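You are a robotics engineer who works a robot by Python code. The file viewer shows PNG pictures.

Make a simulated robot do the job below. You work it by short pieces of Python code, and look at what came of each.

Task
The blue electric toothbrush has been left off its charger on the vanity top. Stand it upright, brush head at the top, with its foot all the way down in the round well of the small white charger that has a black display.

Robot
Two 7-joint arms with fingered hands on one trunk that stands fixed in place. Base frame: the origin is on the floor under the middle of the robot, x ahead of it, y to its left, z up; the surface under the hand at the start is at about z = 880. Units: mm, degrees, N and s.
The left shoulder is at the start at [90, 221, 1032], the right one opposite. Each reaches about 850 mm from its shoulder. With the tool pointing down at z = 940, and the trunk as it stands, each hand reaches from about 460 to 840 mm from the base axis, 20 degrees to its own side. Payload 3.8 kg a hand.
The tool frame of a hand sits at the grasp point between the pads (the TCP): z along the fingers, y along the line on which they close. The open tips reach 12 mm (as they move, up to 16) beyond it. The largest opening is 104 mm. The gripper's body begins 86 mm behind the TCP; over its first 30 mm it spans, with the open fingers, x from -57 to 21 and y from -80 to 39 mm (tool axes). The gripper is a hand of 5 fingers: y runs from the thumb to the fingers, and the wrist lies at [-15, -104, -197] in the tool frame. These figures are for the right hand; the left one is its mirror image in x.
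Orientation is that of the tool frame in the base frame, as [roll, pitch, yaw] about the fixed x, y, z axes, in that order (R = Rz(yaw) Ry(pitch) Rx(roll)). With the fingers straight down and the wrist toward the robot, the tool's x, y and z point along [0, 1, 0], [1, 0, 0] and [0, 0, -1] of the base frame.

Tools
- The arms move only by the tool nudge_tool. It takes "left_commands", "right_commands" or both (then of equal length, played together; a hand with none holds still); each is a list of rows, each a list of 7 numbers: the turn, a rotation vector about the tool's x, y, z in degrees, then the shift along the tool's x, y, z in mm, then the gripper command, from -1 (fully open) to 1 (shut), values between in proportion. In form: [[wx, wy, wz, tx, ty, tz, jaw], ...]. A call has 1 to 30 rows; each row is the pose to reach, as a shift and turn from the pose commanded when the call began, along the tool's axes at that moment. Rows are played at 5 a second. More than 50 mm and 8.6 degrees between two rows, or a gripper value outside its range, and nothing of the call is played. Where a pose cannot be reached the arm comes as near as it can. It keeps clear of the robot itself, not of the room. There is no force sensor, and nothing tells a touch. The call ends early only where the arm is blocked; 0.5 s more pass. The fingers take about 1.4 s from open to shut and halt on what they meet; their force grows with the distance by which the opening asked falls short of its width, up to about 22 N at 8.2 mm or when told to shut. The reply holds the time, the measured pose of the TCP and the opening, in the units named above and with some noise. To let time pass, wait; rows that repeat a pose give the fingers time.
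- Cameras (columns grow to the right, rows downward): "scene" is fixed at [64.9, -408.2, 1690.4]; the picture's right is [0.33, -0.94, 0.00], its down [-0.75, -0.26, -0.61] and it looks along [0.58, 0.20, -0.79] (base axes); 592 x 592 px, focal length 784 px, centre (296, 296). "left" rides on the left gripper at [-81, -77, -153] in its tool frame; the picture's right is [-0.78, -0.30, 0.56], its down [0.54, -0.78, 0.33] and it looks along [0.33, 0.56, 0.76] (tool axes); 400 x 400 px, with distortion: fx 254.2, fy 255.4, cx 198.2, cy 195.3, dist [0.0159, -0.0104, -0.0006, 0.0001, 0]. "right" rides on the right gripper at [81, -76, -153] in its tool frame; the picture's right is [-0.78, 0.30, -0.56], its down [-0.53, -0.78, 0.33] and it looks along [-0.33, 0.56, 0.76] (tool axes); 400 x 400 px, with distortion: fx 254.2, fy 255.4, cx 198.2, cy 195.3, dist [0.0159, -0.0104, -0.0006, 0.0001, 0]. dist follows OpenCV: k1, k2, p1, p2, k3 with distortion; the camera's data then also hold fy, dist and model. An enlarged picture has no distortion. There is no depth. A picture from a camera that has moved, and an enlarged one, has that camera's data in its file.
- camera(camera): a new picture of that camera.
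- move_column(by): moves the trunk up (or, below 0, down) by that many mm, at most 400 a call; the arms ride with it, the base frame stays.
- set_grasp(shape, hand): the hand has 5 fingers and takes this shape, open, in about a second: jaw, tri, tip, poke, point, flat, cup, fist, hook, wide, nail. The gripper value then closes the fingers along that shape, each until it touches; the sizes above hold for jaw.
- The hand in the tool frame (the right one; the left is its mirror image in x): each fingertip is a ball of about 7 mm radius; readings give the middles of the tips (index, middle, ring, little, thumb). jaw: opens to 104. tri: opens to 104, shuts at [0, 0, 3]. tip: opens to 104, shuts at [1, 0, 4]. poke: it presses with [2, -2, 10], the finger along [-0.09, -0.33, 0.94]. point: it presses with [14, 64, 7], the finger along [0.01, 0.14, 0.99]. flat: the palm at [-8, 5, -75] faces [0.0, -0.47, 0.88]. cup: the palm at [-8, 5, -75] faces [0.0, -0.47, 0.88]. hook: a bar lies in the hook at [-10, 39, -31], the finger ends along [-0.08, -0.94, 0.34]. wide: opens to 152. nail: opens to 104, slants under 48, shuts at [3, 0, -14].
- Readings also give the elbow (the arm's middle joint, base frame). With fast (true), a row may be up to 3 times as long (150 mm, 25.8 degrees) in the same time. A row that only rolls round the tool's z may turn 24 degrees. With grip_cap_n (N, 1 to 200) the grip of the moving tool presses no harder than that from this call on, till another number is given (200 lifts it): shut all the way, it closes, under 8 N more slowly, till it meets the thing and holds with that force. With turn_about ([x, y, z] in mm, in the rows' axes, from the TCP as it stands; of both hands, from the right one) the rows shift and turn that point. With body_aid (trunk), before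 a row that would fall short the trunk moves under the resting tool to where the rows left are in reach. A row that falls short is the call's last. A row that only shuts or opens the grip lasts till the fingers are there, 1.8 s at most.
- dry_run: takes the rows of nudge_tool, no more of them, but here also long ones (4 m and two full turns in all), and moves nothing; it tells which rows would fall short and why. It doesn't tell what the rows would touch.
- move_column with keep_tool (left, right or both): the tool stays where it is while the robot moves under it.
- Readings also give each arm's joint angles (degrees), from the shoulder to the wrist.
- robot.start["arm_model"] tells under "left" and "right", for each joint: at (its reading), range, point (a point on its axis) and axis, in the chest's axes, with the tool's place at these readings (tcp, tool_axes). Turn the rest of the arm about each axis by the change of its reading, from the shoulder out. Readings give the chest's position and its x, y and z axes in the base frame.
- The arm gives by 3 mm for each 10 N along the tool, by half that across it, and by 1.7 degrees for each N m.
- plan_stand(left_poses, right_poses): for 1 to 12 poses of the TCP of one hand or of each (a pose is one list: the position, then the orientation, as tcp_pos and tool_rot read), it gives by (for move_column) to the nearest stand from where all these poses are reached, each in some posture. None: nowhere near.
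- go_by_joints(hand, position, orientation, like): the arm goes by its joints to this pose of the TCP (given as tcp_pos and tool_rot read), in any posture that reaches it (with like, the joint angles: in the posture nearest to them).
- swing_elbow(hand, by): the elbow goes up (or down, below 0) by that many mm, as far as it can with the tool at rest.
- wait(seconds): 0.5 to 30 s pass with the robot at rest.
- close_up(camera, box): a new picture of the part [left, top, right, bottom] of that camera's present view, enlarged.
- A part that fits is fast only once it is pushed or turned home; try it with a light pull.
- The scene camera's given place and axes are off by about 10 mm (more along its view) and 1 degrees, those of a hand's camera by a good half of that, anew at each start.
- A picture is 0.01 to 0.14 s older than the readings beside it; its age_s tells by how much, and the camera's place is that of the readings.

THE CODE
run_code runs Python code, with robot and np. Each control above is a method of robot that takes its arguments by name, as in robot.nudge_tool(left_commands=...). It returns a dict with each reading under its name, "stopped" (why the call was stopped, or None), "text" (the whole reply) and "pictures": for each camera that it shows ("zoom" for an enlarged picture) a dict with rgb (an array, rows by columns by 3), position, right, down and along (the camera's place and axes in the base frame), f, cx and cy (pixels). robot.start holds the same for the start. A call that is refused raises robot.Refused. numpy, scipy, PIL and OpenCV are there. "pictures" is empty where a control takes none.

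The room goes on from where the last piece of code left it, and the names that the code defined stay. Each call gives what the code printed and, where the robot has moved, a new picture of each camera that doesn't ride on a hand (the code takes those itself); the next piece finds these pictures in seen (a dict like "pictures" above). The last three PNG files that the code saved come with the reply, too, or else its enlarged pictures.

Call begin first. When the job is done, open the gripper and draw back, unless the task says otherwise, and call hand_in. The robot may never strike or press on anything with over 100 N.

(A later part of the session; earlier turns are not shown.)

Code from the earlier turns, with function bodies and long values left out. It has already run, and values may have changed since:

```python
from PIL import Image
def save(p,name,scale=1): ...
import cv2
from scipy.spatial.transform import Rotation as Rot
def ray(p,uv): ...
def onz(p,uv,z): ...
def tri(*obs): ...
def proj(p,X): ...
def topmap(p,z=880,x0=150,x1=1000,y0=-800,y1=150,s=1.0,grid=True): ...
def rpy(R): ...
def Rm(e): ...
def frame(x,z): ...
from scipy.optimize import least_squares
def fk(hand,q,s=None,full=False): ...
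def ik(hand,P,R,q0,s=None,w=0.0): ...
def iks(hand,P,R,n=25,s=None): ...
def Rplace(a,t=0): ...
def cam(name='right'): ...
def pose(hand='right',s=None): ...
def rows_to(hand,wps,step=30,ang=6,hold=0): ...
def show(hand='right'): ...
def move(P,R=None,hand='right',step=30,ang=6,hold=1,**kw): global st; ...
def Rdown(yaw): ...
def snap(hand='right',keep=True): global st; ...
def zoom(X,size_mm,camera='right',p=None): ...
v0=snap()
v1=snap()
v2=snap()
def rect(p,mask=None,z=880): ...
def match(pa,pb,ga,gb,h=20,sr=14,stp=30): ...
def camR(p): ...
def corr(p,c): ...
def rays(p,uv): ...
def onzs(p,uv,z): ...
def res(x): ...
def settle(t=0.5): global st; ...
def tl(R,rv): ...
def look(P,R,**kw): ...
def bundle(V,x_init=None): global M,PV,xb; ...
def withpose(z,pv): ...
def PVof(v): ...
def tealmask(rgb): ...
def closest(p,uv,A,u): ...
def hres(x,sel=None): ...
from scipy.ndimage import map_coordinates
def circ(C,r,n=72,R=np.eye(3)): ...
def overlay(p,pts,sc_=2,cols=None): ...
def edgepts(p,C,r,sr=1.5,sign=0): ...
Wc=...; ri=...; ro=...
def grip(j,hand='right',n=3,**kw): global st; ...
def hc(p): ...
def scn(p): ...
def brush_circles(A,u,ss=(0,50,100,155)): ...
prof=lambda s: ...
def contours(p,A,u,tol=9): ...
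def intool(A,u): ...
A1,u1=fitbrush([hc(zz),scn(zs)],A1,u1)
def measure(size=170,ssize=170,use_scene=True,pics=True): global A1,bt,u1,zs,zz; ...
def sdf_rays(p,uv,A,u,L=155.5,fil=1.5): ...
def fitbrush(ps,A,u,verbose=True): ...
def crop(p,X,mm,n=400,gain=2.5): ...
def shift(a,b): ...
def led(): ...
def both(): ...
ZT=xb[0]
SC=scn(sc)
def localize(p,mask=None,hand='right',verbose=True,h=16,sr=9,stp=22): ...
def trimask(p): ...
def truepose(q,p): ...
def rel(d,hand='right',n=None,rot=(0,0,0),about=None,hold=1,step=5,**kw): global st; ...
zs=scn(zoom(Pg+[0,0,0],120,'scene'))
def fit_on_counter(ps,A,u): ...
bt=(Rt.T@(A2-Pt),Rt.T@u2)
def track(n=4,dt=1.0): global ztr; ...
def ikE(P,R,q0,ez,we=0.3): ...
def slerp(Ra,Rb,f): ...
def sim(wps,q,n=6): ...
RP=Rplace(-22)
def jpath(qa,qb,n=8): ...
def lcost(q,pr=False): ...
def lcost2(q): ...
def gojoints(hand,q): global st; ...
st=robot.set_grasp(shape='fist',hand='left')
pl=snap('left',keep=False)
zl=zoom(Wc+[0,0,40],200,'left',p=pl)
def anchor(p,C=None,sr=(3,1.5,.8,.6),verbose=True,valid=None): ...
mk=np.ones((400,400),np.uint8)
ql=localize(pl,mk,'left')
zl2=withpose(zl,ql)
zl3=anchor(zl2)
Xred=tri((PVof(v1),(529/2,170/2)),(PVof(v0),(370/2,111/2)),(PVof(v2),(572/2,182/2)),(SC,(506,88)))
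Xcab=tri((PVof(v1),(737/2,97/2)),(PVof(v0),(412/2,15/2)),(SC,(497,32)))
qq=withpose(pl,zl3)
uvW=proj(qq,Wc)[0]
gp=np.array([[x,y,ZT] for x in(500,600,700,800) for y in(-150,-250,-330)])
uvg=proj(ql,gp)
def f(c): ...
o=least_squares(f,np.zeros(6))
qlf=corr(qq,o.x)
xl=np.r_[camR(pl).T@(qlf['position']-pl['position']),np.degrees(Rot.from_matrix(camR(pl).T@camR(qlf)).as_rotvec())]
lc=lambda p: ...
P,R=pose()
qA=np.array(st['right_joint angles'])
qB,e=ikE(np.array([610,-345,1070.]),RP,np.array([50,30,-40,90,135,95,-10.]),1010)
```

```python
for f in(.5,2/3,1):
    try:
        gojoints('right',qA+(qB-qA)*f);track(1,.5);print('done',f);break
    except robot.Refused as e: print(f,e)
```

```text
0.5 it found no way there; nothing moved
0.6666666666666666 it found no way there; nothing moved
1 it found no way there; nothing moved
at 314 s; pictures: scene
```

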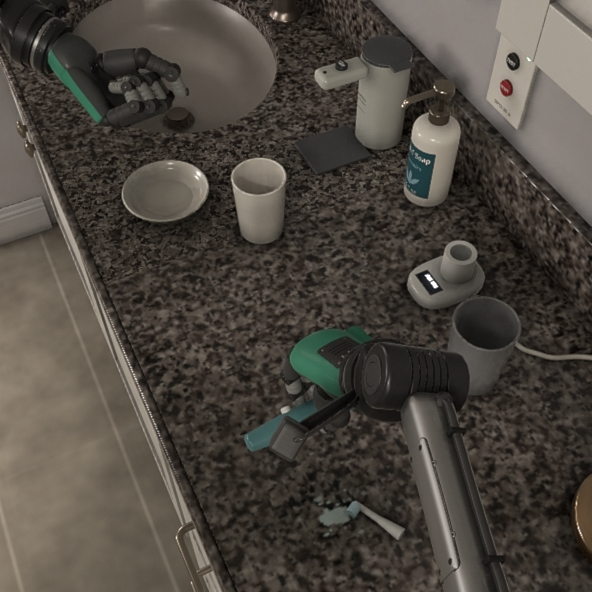

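```python
def wp(f): return fk('right',qA+(qB-qA)*f,st)
rows=rows_to('right',[wp(f) for f in np.linspace(1/6,1,6)],step=40,ang=7);print(len(rows))
print(robot.dry_run(right_commands=rows)['text'])
```

```text
27
every row is in reach
right fingertips at the last pose, as now bent (base frame): [[607.0, -365.0, 1080.0], [606.0, -364.0, 1061.0], [552.0, -317.0, 1046.0], [547.0, -313.0, 1034.0], [618.0, -332.0, 1072.0]]
at 314 s; pictures: scene
```

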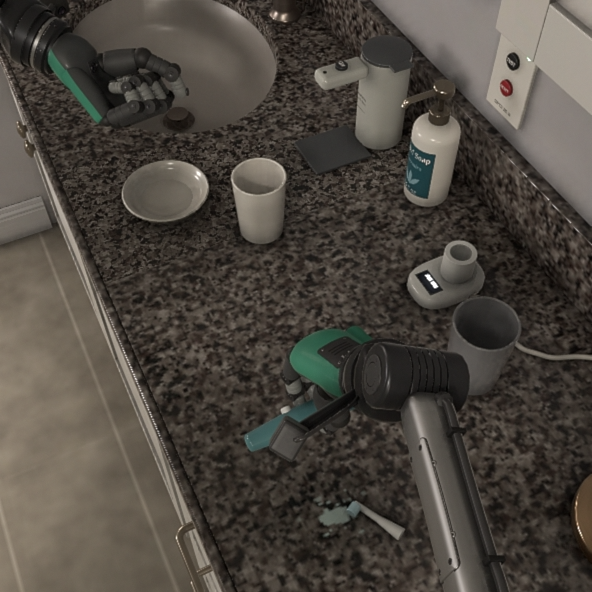

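```python
def elbow_to(z):
    global st
    by=z-st['right_elbow'][2]
    if abs(by)>15: st=robot.swing_elbow(hand='right',by=float(by));show()
move(*wp(1/6),step=25,ang=5);elbow_to(1120)
move(*wp(2/6),step=25,ang=5);track(1,.5)
```

```text
t 316.3 right [525.4, -289.6, 1034.0] [150.6, -6.8, 123.6] w 22.4 q [2.5, 84.9, 3.4, 112.3, 114.2, -28.5, -24.6] elb [69.0, -512.2, 1147.3] stopped None
t 317.0 right [526.3, -290.0, 1033.0] [150.7, -6.8, 123.6] w 22.3 q [5.0, 79.7, 3.8, 112.2, 107.6, -33.0, -21.3] elb [69.5, -508.7, 1122.3] stopped None
t 319.1 right [589.7, -306.5, 1086.9] [126.3, -21.9, 111.5] w 22.7 q [15.9, 80.8, -14.5, 109.9, 100.2, 2.2, 1.5] elb [79.1, -504.7, 1128.1] stopped None
319.6 @140 3.95 r9.55  @118 2.90 r11.30 top 154.2 22.7 [  8.7  18.8   4.4 -10.5  17.6   2.2  -0.3 -15.2   2.1]
at 320 s; pictures: scene, 375_zoom.png
```

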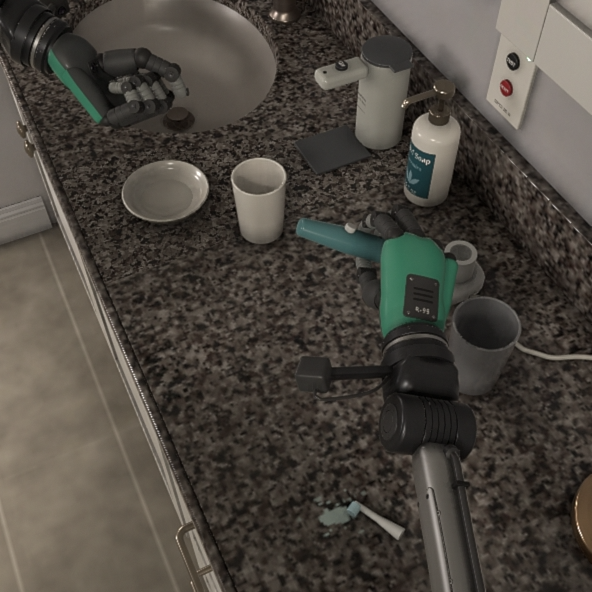

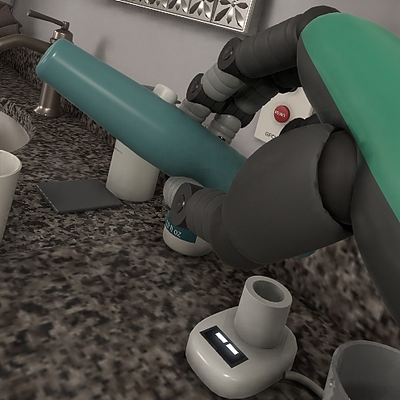

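```python
move(*wp(3/6),step=25,ang=5);elbow_to(1060)
move(*wp(4/6),step=25,ang=5);elbow_to(1030)
move(*wp(5/6),step=25,ang=5)
move([640,-355,1070],RP,step=25,ang=5);track(1,.5)
```

```text
t 322.0 right [628.9, -348.8, 1123.3] [106.7, -40.3, 103.9] w 22.2 q [28.3, 73.1, -28.3, 107.3, 128.9, 28.5, -16.6] elb [104.1, -496.2, 1094.9] stopped None
t 323.0 right [628.7, -349.2, 1123.6] [106.7, -40.3, 103.9] w 22.3 q [20.5, 66.6, -16.2, 107.5, 132.5, 23.6, -26.5] elb [101.1, -484.9, 1059.7] stopped None
t 324.5 right [645.7, -376.2, 1118.8] [90.4, -59.9, 99.4] w 22.1 q [24.7, 49.0, -17.8, 105.1, 132.2, 45.4, -27.4] elb [128.3, -436.5, 994.9] stopped None
t 325.4 right [646.1, -376.2, 1119.3] [90.4, -59.9, 99.4] w 22.1 q [29.2, 55.6, -25.9, 105.0, 133.9, 50.0, -21.6] elb [135.7, -453.3, 1023.1] stopped None
t 326.7 right [637.2, -379.2, 1093.9] [74.6, -76.6, 98.0] w 22.1 q [31.7, 40.0, -26.6, 102.9, 131.3, 71.2, -21.4] elb [165.7, -397.9, 971.6] stopped None
t 328.8 right [639.4, -355.9, 1069.8] [104.0, -89.6, 53.9] w 22.5 q [39.2, 23.1, -27.8, 93.4, 126.4, 88.2, -22.0] elb [213.7, -320.6, 956.0] stopped None
329.3 @140 4.04 r9.66  @118 3.03 r11.31 top 156.6 22.7 [  7.8  19.    4.1 -10.   18.4   2.9   1.2 -15.    1.5]
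at 329 s; pictures: scene, 384_zoom.png
```

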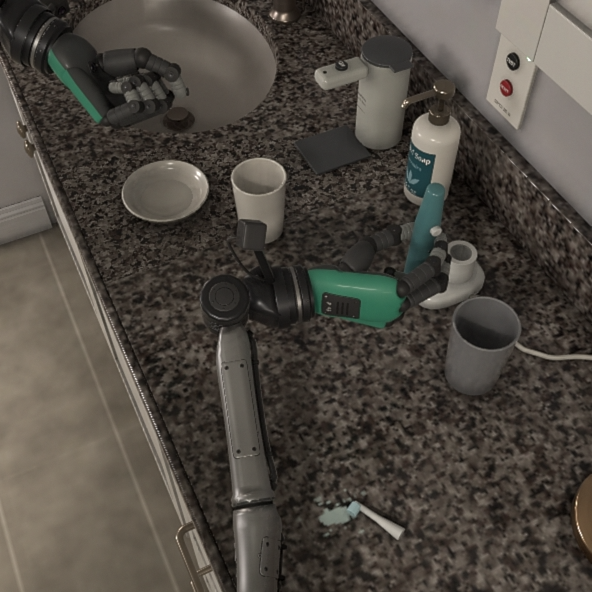

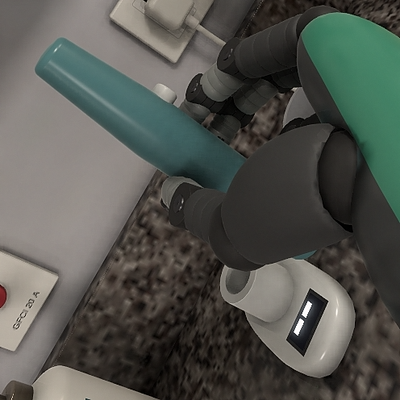

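```python
elbow_to(1000)
move([749,-398,1045],RP,step=20);settle()
def contours(p,A,u,tol=9):
    m=tealmask(p['rgb']);m=cv2.morphologyEx(m,cv2.MORPH_CLOSE,np.ones((3,3)))
    cs=[c[:,0].astype(float)+.5 for c in cv2.findContours(m,cv2.RETR_EXTERNAL,cv2.CHAIN_APPROX_NONE)[0] if len(c)>40]
    if not cs: return np.zeros((0,2))
    c=np.vstack(cs);W=m.shape[0];c=c[(c>2).all(1)&(c<W-2).all(1)]
    s,d=closest(p,c,A,u);return c[(np.abs(d)<13+tol)&(s>-20)&(s<175)]
def upright(p,im):
    a=proj(p,np.array([Wc,Wc+[0,0,50]]));d=a[1]-a[0];ang=np.degrees(np.arctan2(d[0],-d[1]))
    return np.array(Image.fromarray(im).rotate(ang,Image.BICUBIC))
def meas3(pics=True,use=('left','scene','right')):
    global bt,A1,u1,zl,zs,zr
    P,R=pose();A_=P+R@bt[0];u_=R@bt[1]
    pl=snap('left',keep=False)
    zl=anchor(lc(zoom((Wc-[0,0,25]+A_+u_*160)/2,240,'left',p=lc(pl))))
    zs=scn(zoom(A_+u_*70,200,'scene'))
    zr=hc(robot.close_up(camera='right',box=[80,150,330,400])['pictures']['zoom'])
    ps=[{'left':zl,'scene':zs,'right':zr}[k] for k in use]
    A1,u1=fitbrush(ps,A_,u_);bt=intool(A1,u1)
    print('foot-well',A1-Wc,'axis',u1*100)
    if pics:
        ex=[circ(Wc,ri)]
        save(upright(zl,overlay(zl,brush_circles(A1,u1)+ex,2)),'a.png');save(overlay(zs,brush_circles(A1,u1)+ex,1),'b.png');save(overlay(zr,brush_circles(A1,u1)+ex,2),'c.png')
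meas3()
```

```text
t 330.4 right [640.4, -356.2, 1068.8] [-67.0, -89.9, -135.1] w 22.7 q [48.1, 33.8, -43.3, 93.2, 139.5, 97.0, -13.4] elb [224.0, -367.4, 996.1] stopped None
t 332.4 right [749.6, -398.2, 1044.8] [-67.0, -89.9, -135.1] w 21.7 q [62.4, 21.3, -44.4, 53.7, 137.2, 77.1, -3.0] elb [286.5, -308.6, 1034.0] stopped None
anchor n 101 res 0.19 shift mm [-0.02  0.  ]
n [240, 246, 16] med 0.25
foot in tool [-81.38  -1.57   1.7 ] axis [99.77  4.96 -4.72] at tcp [ 0.    2.48 -2.16]
foot-well [ 2.41 -0.78 28.92] axis [-6.36 -2.94 99.75]
at 333 s; pictures: scene, a.png, b.png, c.png
```

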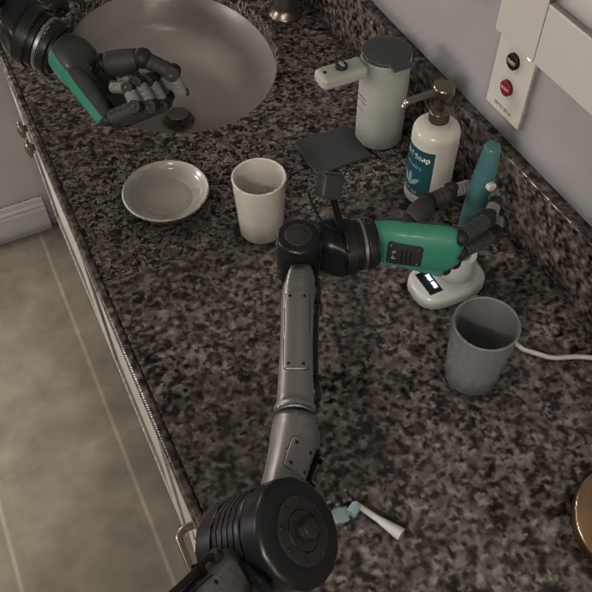

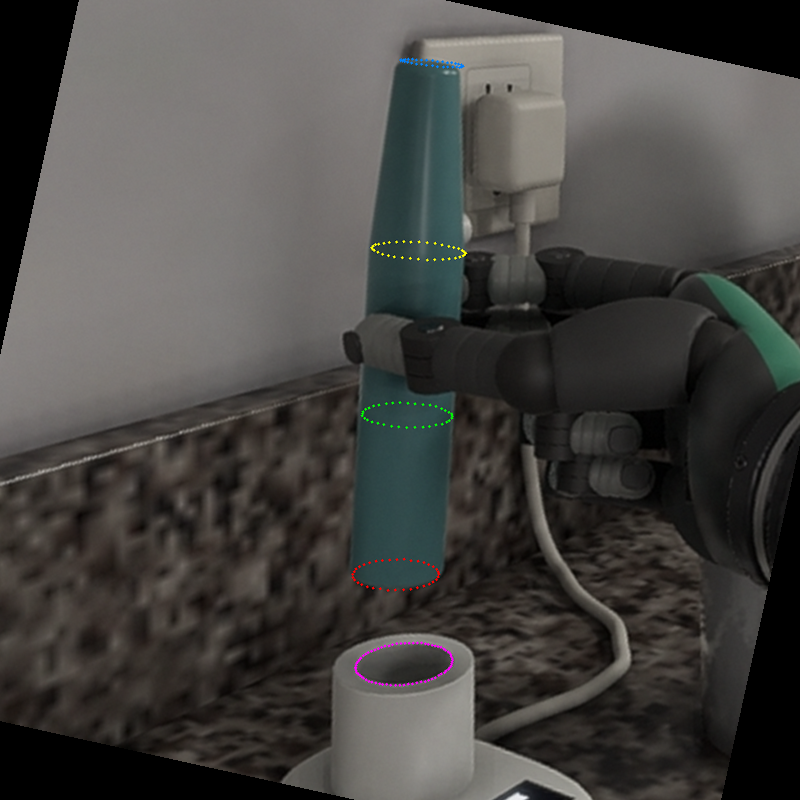

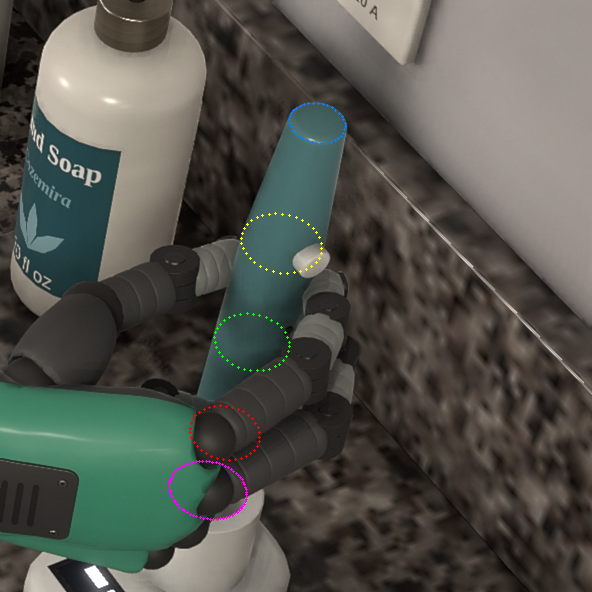

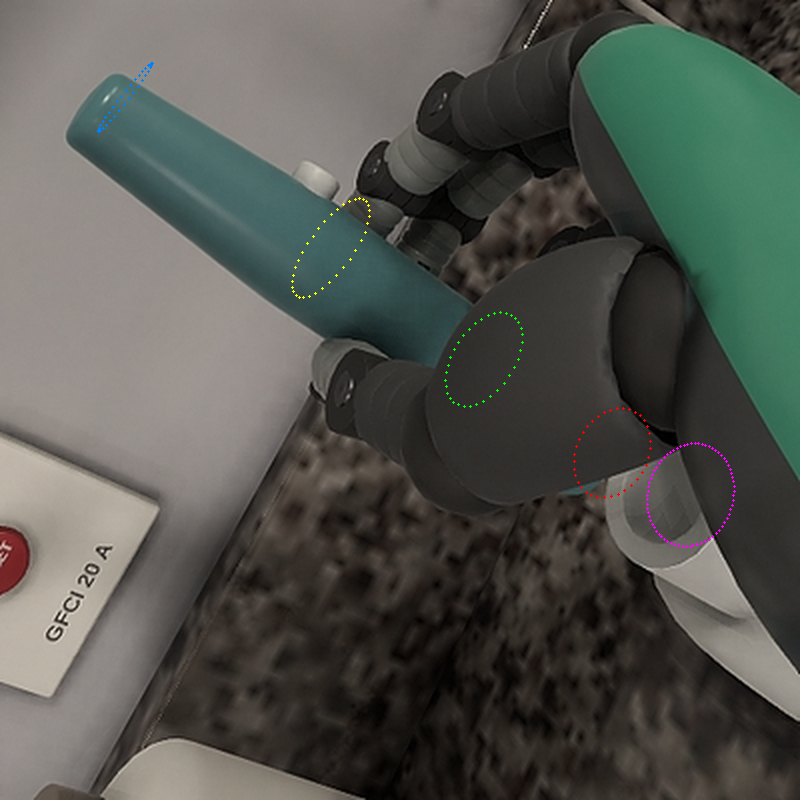

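```python
meas3(False,('left','scene'))
rv=np.degrees(np.cross(u1,[0,0,1]));d=Wc+[0,0,11]-A1;print(rv,d)
rel(d,rot=rv,about=A1,step=5);settle()
meas3(True,('left','scene'))
p=snap(keep=False);m=trimask(p);q=localize(p,m)
zr2=withpose(zr,q);save(overlay(zr2,brush_circles(A1,u1)+[circ(Wc,ri),circ(Wc,ro)],2),'c.png')
```

```text
anchor n 93 res 0.16 shift mm [ 0.02 -0.04]
n [234, 252] med 0.23
foot in tool [-81.27  -1.63   1.67] axis [99.76  5.06 -4.75] at tcp [ 0.   2.5 -2.2]
foot-well [ 2.41 -0.71 29.04] axis [-6.43 -3.03 99.75]
[-1.73  3.69  0.  ] [ -2.41   0.71 -18.04]
t 334.9 right [750.6, -393.6, 1028.5] [135.7, -85.9, 22.3] w 21.7 q [62.2, 20.1, -44.9, 51.3, 136.9, 76.7, -5.3] elb [289.4, -301.4, 1030.4] stopped None
anchor n 71 res 0.2 shift mm [0.13 0.09]
n [227, 250] med 0.2
foot in tool [-82.92   0.12   4.09] axis [99.8   2.63 -5.75] at tcp [ 0.    2.3  -0.69]
foot-well [-0.61 -0.88 11.19] axis [ 0.3   2.43 99.97]
too few 0
at 335 s; pictures: scene, a.png, b.png, c.png
```

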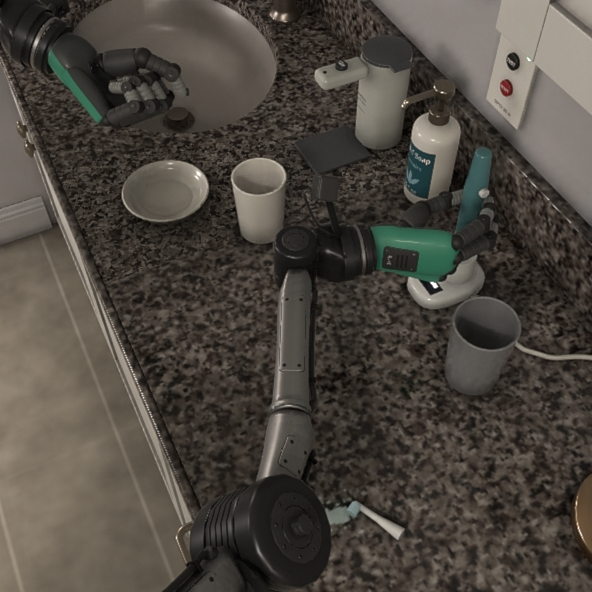

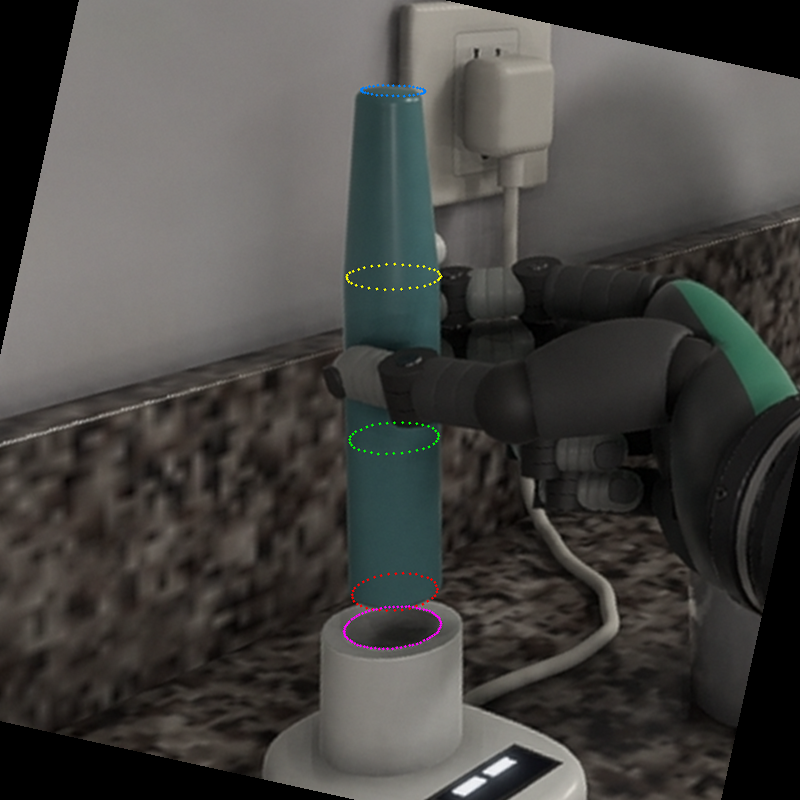

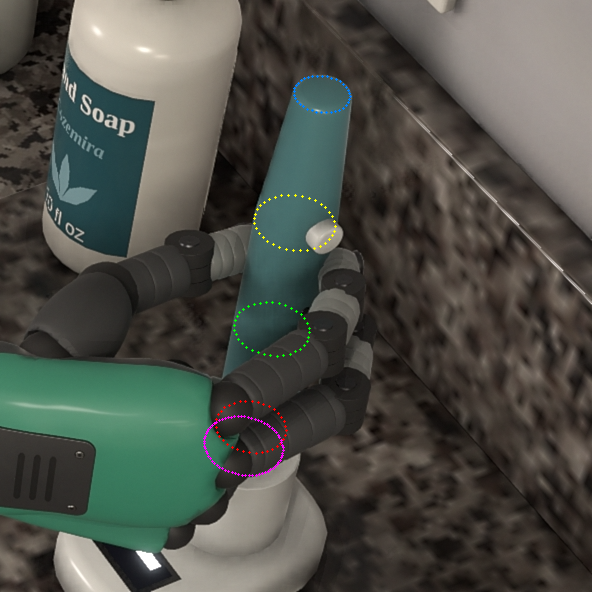

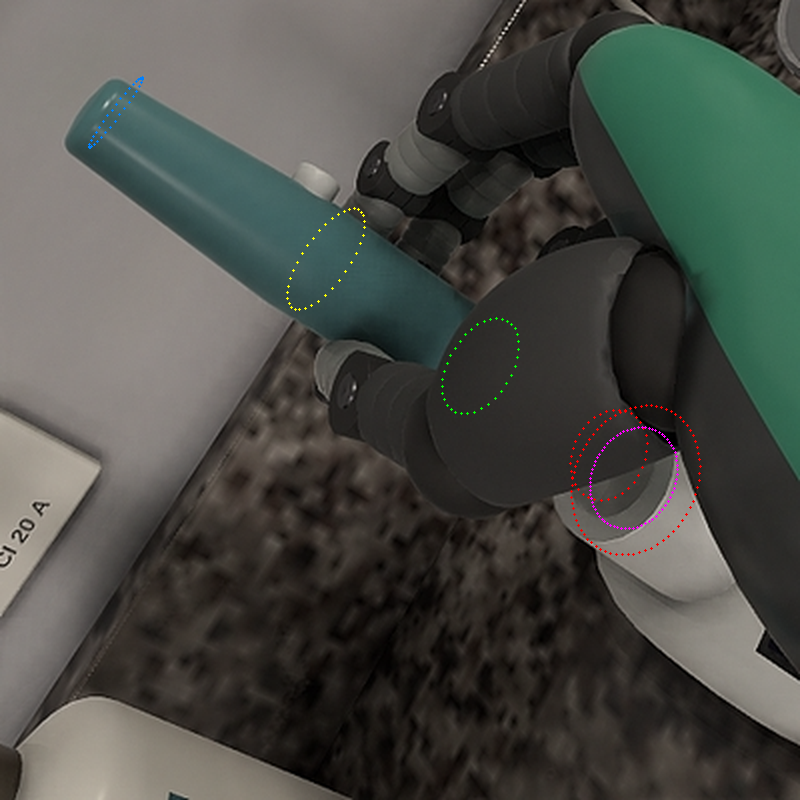

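```python
def rimedges(p,s_,C=None):
    C=Wc if C is None else C
    g=cv2.GaussianBlur(cv2.cvtColor(p['rgb'],cv2.COLOR_RGB2GRAY).astype(np.float32),(0,0),0.8)
    tm=cv2.dilate(tealmask(p['rgb']),np.ones((5,5)));mmpp=np.linalg.norm(C-p['position'])/p['f']
    v=C-p['position'];v[2]=0;v/=np.linalg.norm(v);Xs=[];Es=[];Ns=[]
    for r_,sg,half in((ri,1,False),(ro,-1,True)):
        X=circ(C,r_);k=((X-C)@v>-2) if half else np.ones(len(X),bool)
        uv=proj(p,X);uv2=proj(p,circ(C,r_+.5));t=np.roll(uv,-1,0)-np.roll(uv,1,0);N=np.c_[t[:,1],-t[:,0]];N/=np.linalg.norm(N,axis=1)[:,None];N*=np.sign(((uv2-uv)*N).sum(1))[:,None]
        ts=np.arange(-s_/mmpp,s_/mmpp,.2);UV=uv[None]+ts[:,None,None]*N[None]
        I=map_coordinates(g,[UV[...,1]-.5,UV[...,0]-.5],order=1,mode='nearest');D=np.gradient(I,axis=0)*sg*5
        T=map_coordinates(tm,[UV[...,1]-.5,UV[...,0]-.5],order=0,mode='nearest').max(0)
        kk=D.argmax(0);j=np.arange(len(X));w=k&(D[kk,j]>1.5)&(T==0)&(kk>0)&(kk<len(ts)-1)
        Xs.append(X[w]);Es.append(UV[kk,j][w]);Ns.append(N[w]*mmpp)
    return np.vstack(Xs),np.vstack(Es),np.vstack(Ns)
def shiftcam(p,c,P):
    q=dict(p);dR=Rot.from_rotvec(np.radians(c[3:6])).as_matrix();q['position']=P+c[:3]+dR@(p['position']-P);q['right'],q['down'],q['along']=(dR@camR(p)).T;return q
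cr=np.array([0,0,-5.,0,0,0])
def meas(pics=True):
    global bt,A1,u1,cr,zl,zs,zr,zw,zl2
    P,R=pose();A=P+R@bt[0];u=R@bt[1]
    pl=lc(snap('left',keep=False))
    zl=anchor(lc(zoom(Wc+[0,0,25],130,'left',p=pl)),verbose=False);zl2=withpose(zoom(A+u*110,130,'left',p=pl),zl)
    zs=scn(zoom(A+u*90,140,'scene'))
    pr=hc(snap(keep=False))
    zr=hc(zoom(A+u*110,130,p=pr));zw=hc(zoom(Wc-[0,0,5],75,p=pr))
    fixed=[zl,zl2,zs];cf=[contours(p,A,u)[::2] for p in fixed];cm=[contours(shiftcam(p,cr,P),A,u)[::2] for p in(zr,zw)]
    for fs in(1.5,.8,.4,.25):
        B=frame(u,[1,0,0])
        def g(x):
            uu=u+B[:,1]*x[2]/100+B[:,2]*x[3]/100;uu/=np.linalg.norm(uu)
            return A+u*(90+x[4])+B[:,1]*x[0]+B[:,2]*x[1]-uu*90,uu
        al=[(p,c[np.abs(sdf_rays(p,c,A,u))<4*fs+.3],False) for p,c in zip(fixed,cf) if len(c)]+[(p,c[np.abs(sdf_rays(shiftcam(p,cr,P),c,A,u))<4*fs+.3],True) for p,c in zip((zr,zw),cm) if len(c)]
        X,E,N=rimedges(shiftcam(zw,cr,P),2*fs+.3)
        def f(x):
            a,uu=g(x);c=x[5:]
            return np.concatenate([sdf_rays(shiftcam(p,c,P) if mv else p,cc,a,uu) for p,cc,mv in al if len(cc)]+[((proj(shiftcam(zw,c,P),X)-E)*N).sum(1)*1.5,x[:5]*.02,c[:3]*.02,c[3:]*.8])
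        o=least_squares(f,np.r_[np.zeros(5),cr],loss='cauchy',f_scale=fs,max_nfev=15);A,u=g(o.x);cr=o.x[5:]
    A1,u1=A,u;bt=(R.T@(A-P),R.T@u)
    print('t',st['t'],'n',[len(c) for _,c,_ in al],len(X),'med',np.median(np.abs(o.fun)).round(2),'cam',cr,'\n  foot-well',A1-Wc,'axis',u1*100,'at rim',(A1+u1*(Wc[2]-A1[2])/u1[2]-Wc)[:2],'tool',bt[0],bt[1]*100)
    if pics:
        ex=[circ(Wc,ri),circ(Wc,ro)];bc=brush_circles(A1,u1)
        save(upright(zl,overlay(zl,bc+ex,2)),'a.png');save(np.hstack([overlay(shiftcam(zr,cr,P),bc+ex,2),overlay(shiftcam(zw,cr,P),bc+ex,2)]),'b.png');save(overlay(zs,bc+ex,1),'c.png')
meas()
```

```text
t 335.4 n [229, 306, 358, 239] 41 med 0.21 cam [-6.55  5.13 -3.89 -1.46 -1.81  0.02] 
  foot-well [-0.78 -0.83 10.86] axis [ 0.78  2.39 99.97] at rim [-0.87 -1.09] tool [-83.26   0.12   3.92] [99.83  2.49 -5.3 ]
at 335 s; pictures: a.png, b.png, c.png
```

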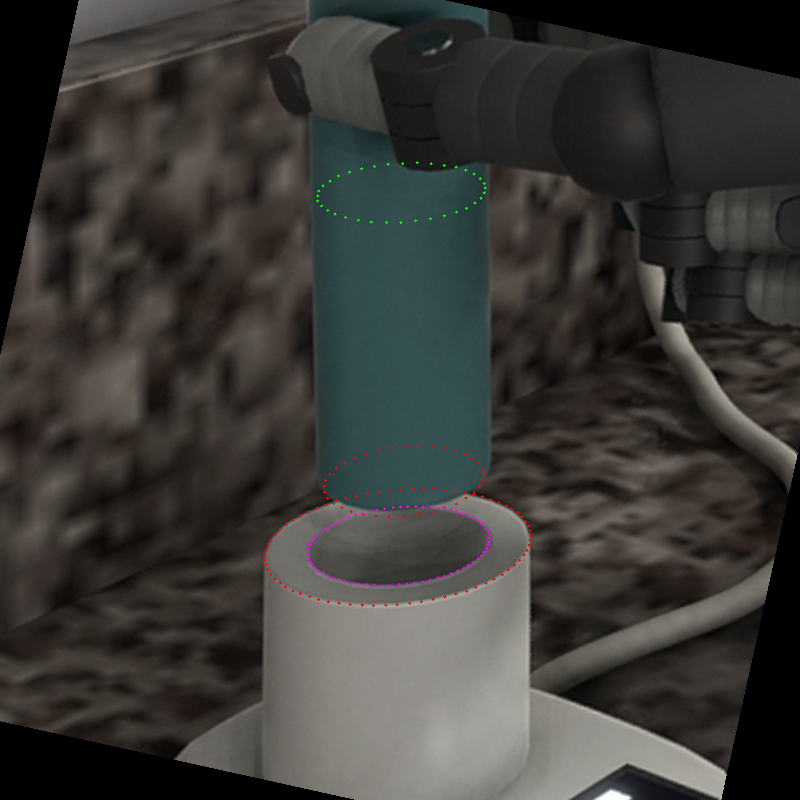

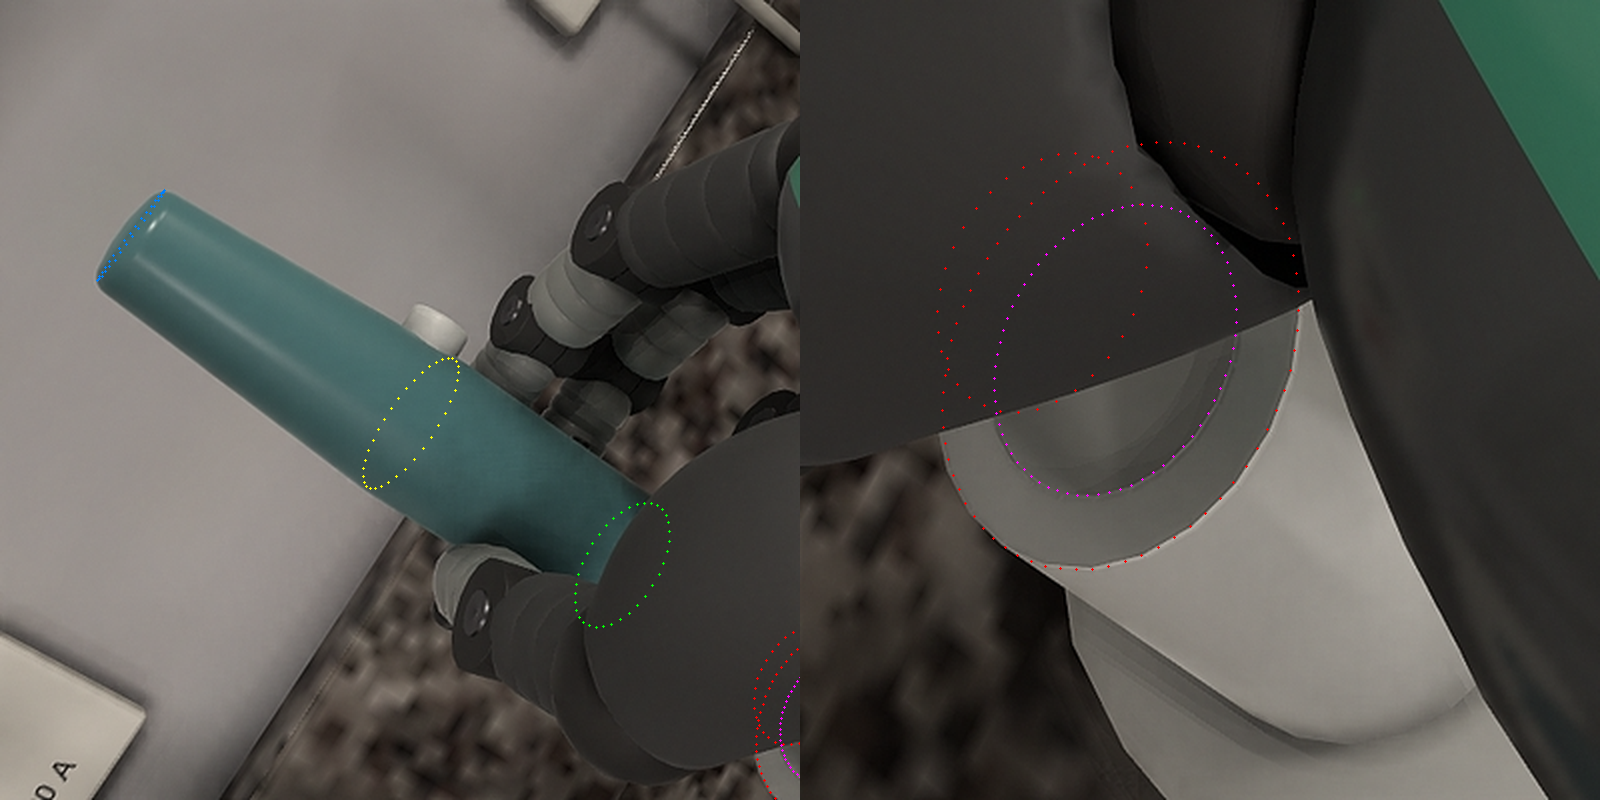

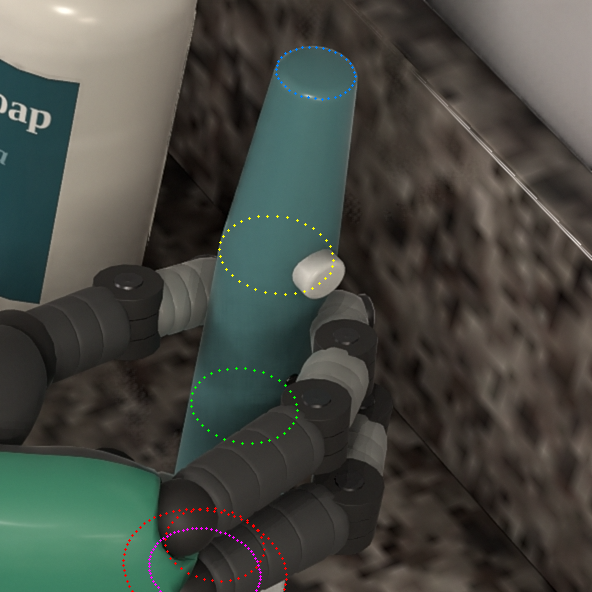

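```python
rv=np.degrees(np.cross(u1,[0,0,1]));d=Wc+[0,0,3.5]-A1;print(rv,d)
rel(d,rot=rv,about=A1,step=3);settle()
cr=np.array([0,0,-5.,0,0,0]);meas()
```

```text
[ 1.37 -0.44  0.  ] [ 0.78  0.83 -7.36]
t 336.3 right [752.0, -394.2, 1020.0] [147.9, -86.6, 10.0] w 22.2 q [61.9, 19.7, -44.6, 50.4, 136.8, 76.2, -3.8] elb [284.8, -302.9, 1028.9] stopped None
t 336.8 n [250, 315, 362, 239] 28 med 0.18 cam [-5.43  2.53 -4.86 -4.44 -4.48 -0.  ] 
  foot-well [-0.08  0.14  3.72] axis [ -0.14   0.1  100.  ] at rim [-0.07  0.13] tool [-82.02   0.83   2.57] [99.82  3.11 -5.2 ]
at 337 s; pictures: scene, a.png, b.png, c.png
```

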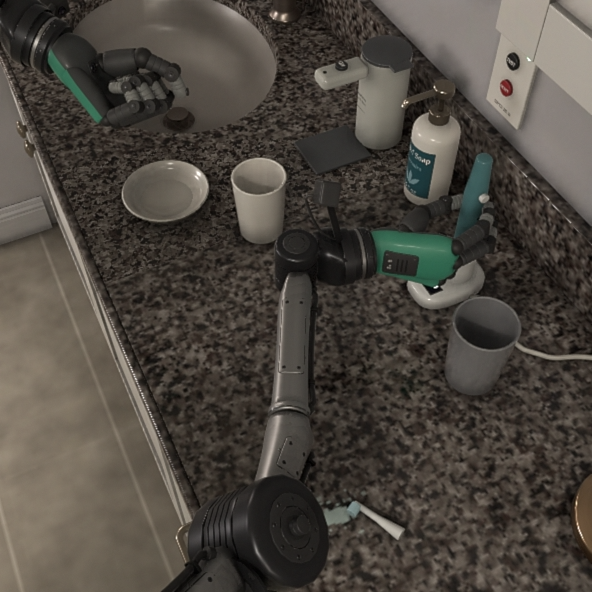

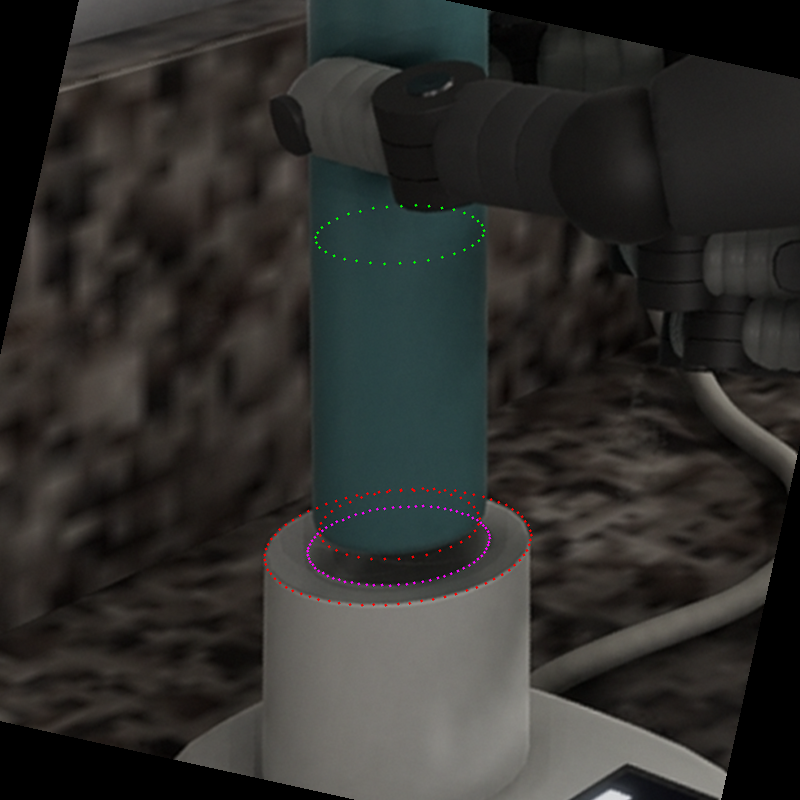

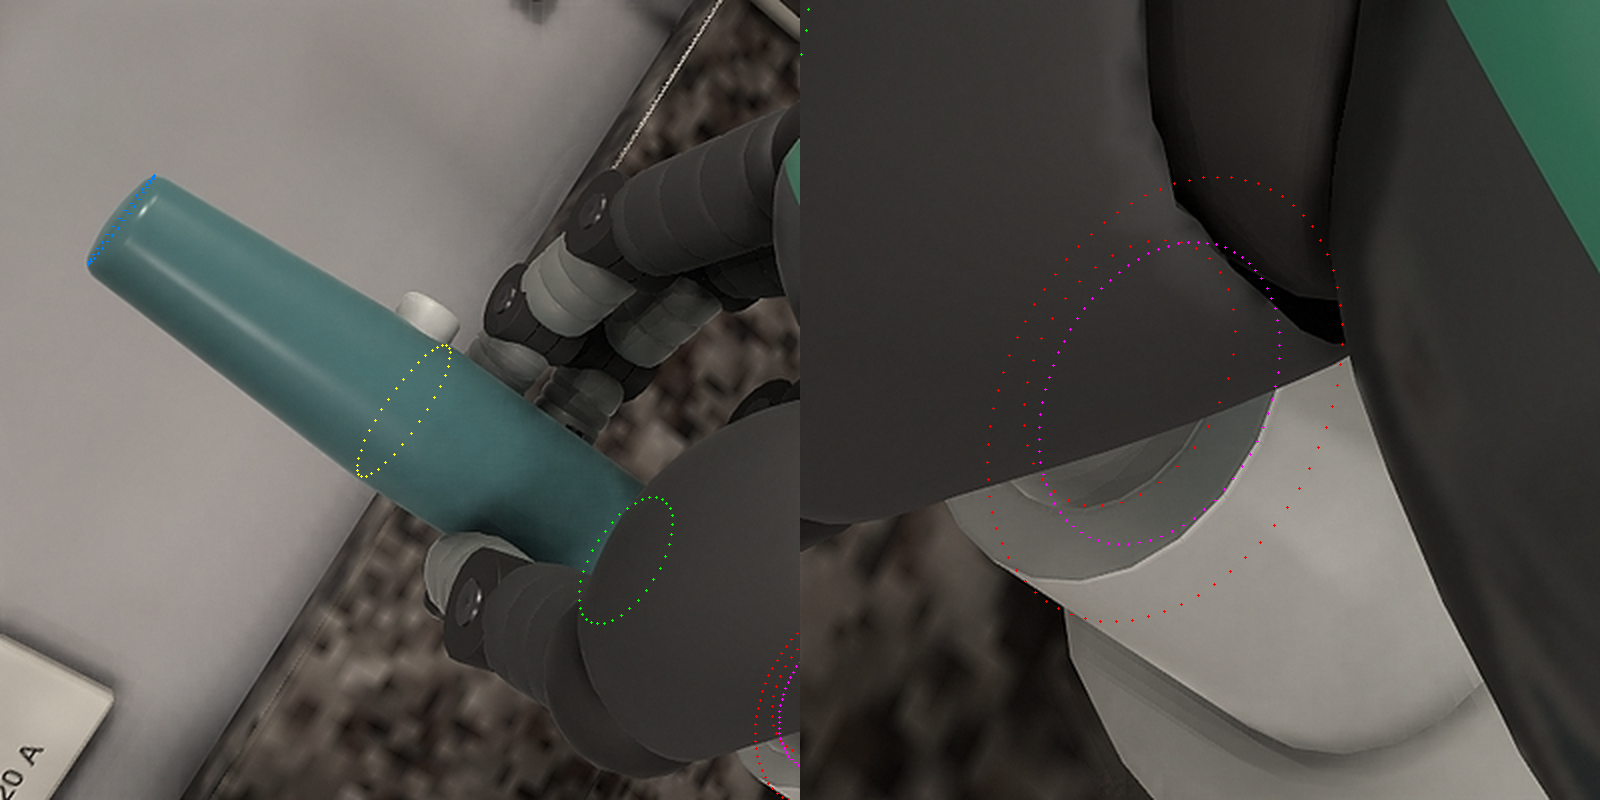

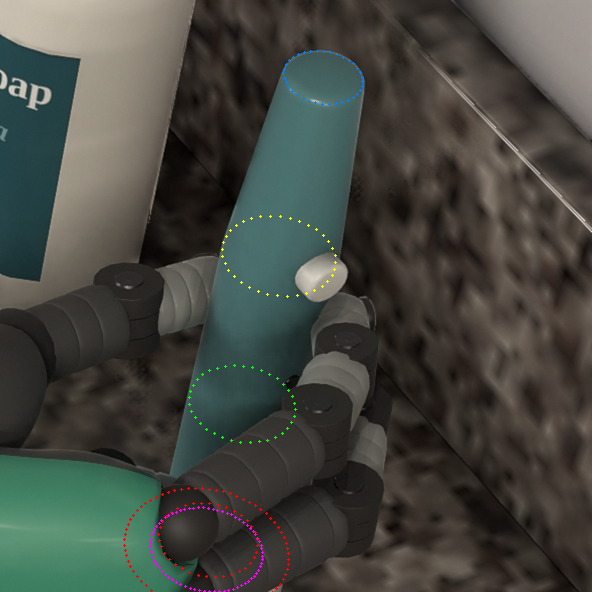

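```python
def meas2(pics=True):
    global bt,A1,u1,zl,zs,zl2
    P,R=pose();A=P+R@bt[0];u=R@bt[1]
    pl=lc(snap('left',keep=False))
    zl=anchor(lc(zoom(Wc+[0,0,20],130,'left',p=pl)),verbose=False,sr=(1.5,.8,.6));zl2=withpose(zoom(A+u*110,130,'left',p=pl),zl)
    zs=scn(zoom(A+u*90,140,'scene'))
    A1,u1=fitbrush([zl,zl2,zs],A,u,verbose=False);bt=(R.T@(A1-P),R.T@u1)
    print('  foot-well',A1-Wc,'axis',u1*100,'at rim',(A1+u1*(Wc[2]-A1[2])/u1[2]-Wc)[:2],'tool',bt[0],bt[1]*100)
    if pics:
        ex=[circ(Wc,ri),circ(Wc,ro)];bc=brush_circles(A1,u1)
        save(upright(zl,overlay(zl,bc+ex,2)),'a.png');save(overlay(zs,bc+ex,1),'c.png')
meas2(False)
for i in range(3):
    s0=bt[0][0];rel([0,0,-3.5]);meas2()
    if bt[0][0]-s0>1.5: break
```

```text
foot-well [-0.02  0.15  3.63] axis [ -0.15   0.09 100.  ] at rim [-0.02  0.15] tool [-82.11   0.79   2.62] [99.82  3.13 -5.2 ]
t 337.3 right [750.4, -394.5, 1017.8] [147.9, -86.6, 10.0] w 22.2 q [61.7, 19.7, -44.6, 50.2, 136.7, 76.0, -3.5] elb [288.2, -299.6, 1029.2] stopped None
  foot-well [-0.36 -0.59  0.58] axis [ -0.11   0.09 100.  ] at rim [-0.36 -0.6 ] tool [-82.68   0.39   3.97] [99.82  3.11 -5.15]
t 337.8 right [750.7, -393.3, 1015.3] [147.9, -86.6, 10.0] w 22.2 q [61.6, 19.3, -44.6, 49.6, 136.4, 75.9, -3.0] elb [287.7, -298.4, 1026.7] stopped None
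  foot-well [-0.27  0.61 -2.59] axis [  0.04   0.02 100.  ] at rim [-0.27  0.61] tool [-83.36   0.44   3.81] [99.83  3.12 -5.  ]
t 338.7 right [751.8, -395.2, 1011.1] [147.9, -86.6, 10.0] w 22.2 q [61.6, 19.1, -44.7, 48.8, 136.1, 75.6, -2.5] elb [286.7, -295.6, 1027.8] stopped None
  foot-well [-0.04  0.04 -6.45] axis [  0.09   0.06 100.  ] at rim [-0.04  0.05] tool [-83.06  -0.45   2.48] [99.83  3.06 -4.96]
at 339 s; pictures: scene, a.png, c.png
```

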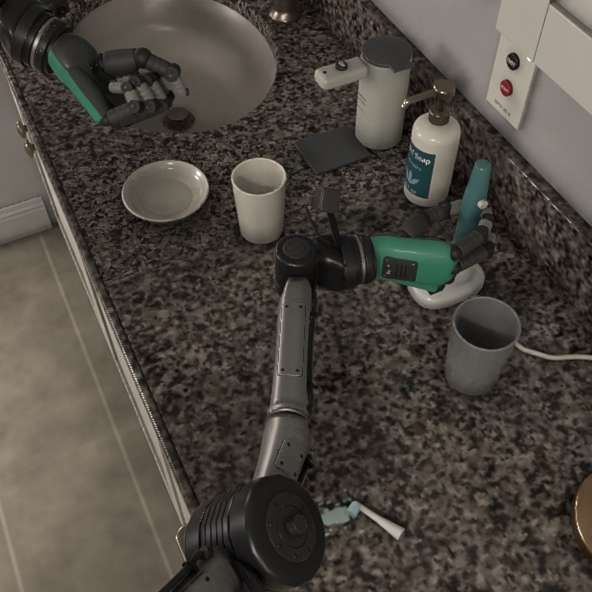

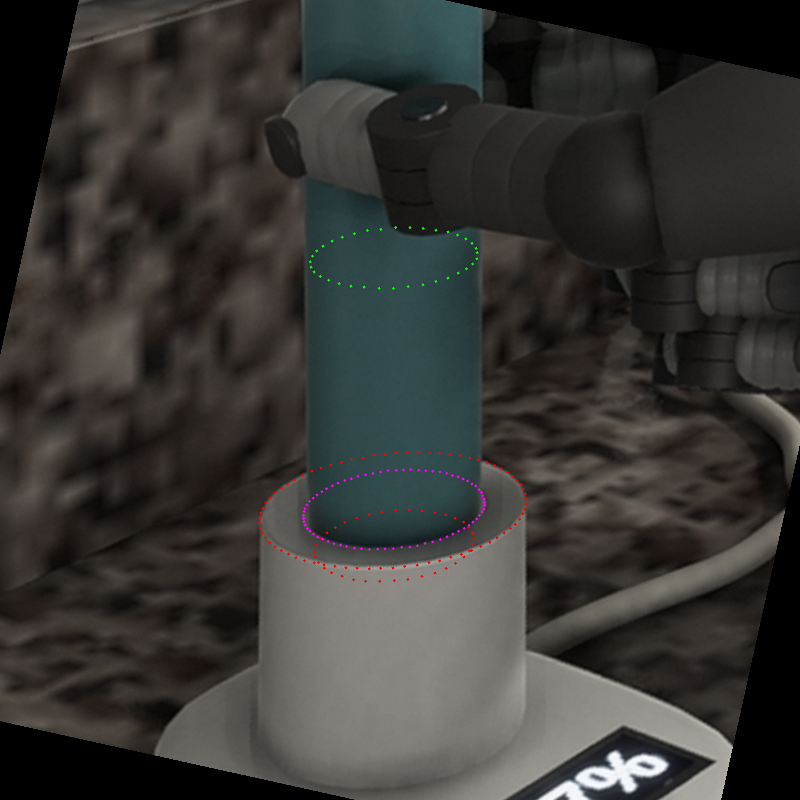

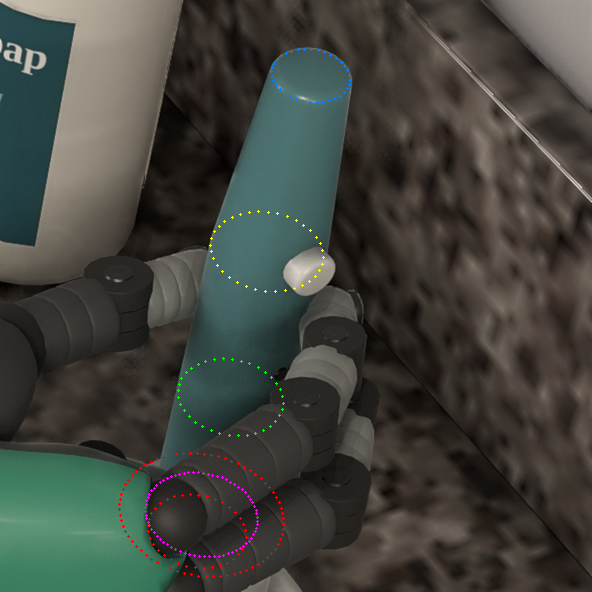

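```python
for i in range(7):
    z0=A1[2];rel([0,0,-4.5]);meas2()
    if z0-A1[2]<2.5: break
```

```text
t 339.3 right [751.3, -394.7, 1005.8] [147.9, -86.6, 10.0] w 22.2 q [61.4, 18.7, -44.7, 48.1, 135.8, 75.4, -1.8] elb [287.9, -295.2, 1028.0] stopped None
  foot-well [ -0.23   0.55 -11.41] axis [  0.09   0.03 100.  ] at rim [-0.22  0.56] tool [-82.7   -0.57   2.74] [99.83  3.09 -4.96]
t 339.8 right [751.7, -395.3, 1001.4] [147.9, -86.6, 10.0] w 22.2 q [61.2, 18.6, -44.7, 47.6, 135.5, 75.2, -1.3] elb [286.9, -295.2, 1025.9] stopped None
  foot-well [ -0.6   -0.1  -15.55] axis [  0.01  -0.14 100.  ] at rim [-0.6  -0.12] tool [-82.49  -0.22   2.04] [99.82  3.27 -4.96]
t 340.3 right [750.6, -393.6, 997.6] [146.5, -86.6, 11.5] w 22.2 q [60.9, 18.5, -44.8, 47.3, 135.2, 75.1, -0.8] elb [286.0, -294.0, 1024.6] stopped None
  foot-well [ -0.42  -0.19 -19.65] axis [-1.21  0.34 99.99] at rim [-0.66 -0.12] tool [-82.74   0.84   3.84] [99.75  3.42 -6.19]
t 341.0 right [748.9, -393.9, 991.6] [147.9, -86.6, 10.0] w 22.2 q [60.7, 18.1, -44.8, 46.4, 134.8, 74.8, 0.1] elb [284.8, -292.2, 1022.9] stopped None
  foot-well [ -0.31   0.04 -25.06] axis [-1.53  0.16 99.99] at rim [-0.7   0.08] tool [-82.03  -0.21   5.36] [99.72  3.57 -6.5 ]
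t 341.7 right [749.4, -395.7, 987.6] [147.9, -86.6, 10.0] w 22.2 q [60.7, 17.8, -44.9, 45.5, 134.5, 74.4, 0.8] elb [286.0, -288.6, 1025.5] stopped None
  foot-well [ -0.26  -0.3  -29.31] axis [-1.42 -0.41 99.99] at rim [-0.68 -0.42] tool [-82.3   -1.4    4.41] [99.73  4.07 -6.18]
t 342.2 right [750.0, -394.6, 983.5] [147.9, -86.6, 10.0] w 22.2 q [60.7, 17.3, -44.9, 44.5, 134.2, 74.1, 1.5] elb [287.2, -289.0, 1024.8] stopped None
  foot-well [ -0.42   0.23 -33.3 ] axis [ -0.89   0.02 100.  ] at rim [-0.72  0.24] tool [-82.23  -0.58   3.91] [99.77  3.47 -5.86]
t 343.0 right [750.3, -393.3, 978.3] [147.9, -86.6, 10.0] w 21.9 q [60.8, 16.8, -45.0, 43.1, 133.8, 73.6, 2.3] elb [284.9, -282.7, 1022.7] stopped None
  foot-well [  0.08   0.01 -37.95] axis [ -0.48  -0.33 100.  ] at rim [-0.1  -0.11] tool [-81.69   0.77   4.64] [99.79  3.64 -5.35]
at 343 s; pictures: scene, a.png, c.png
```

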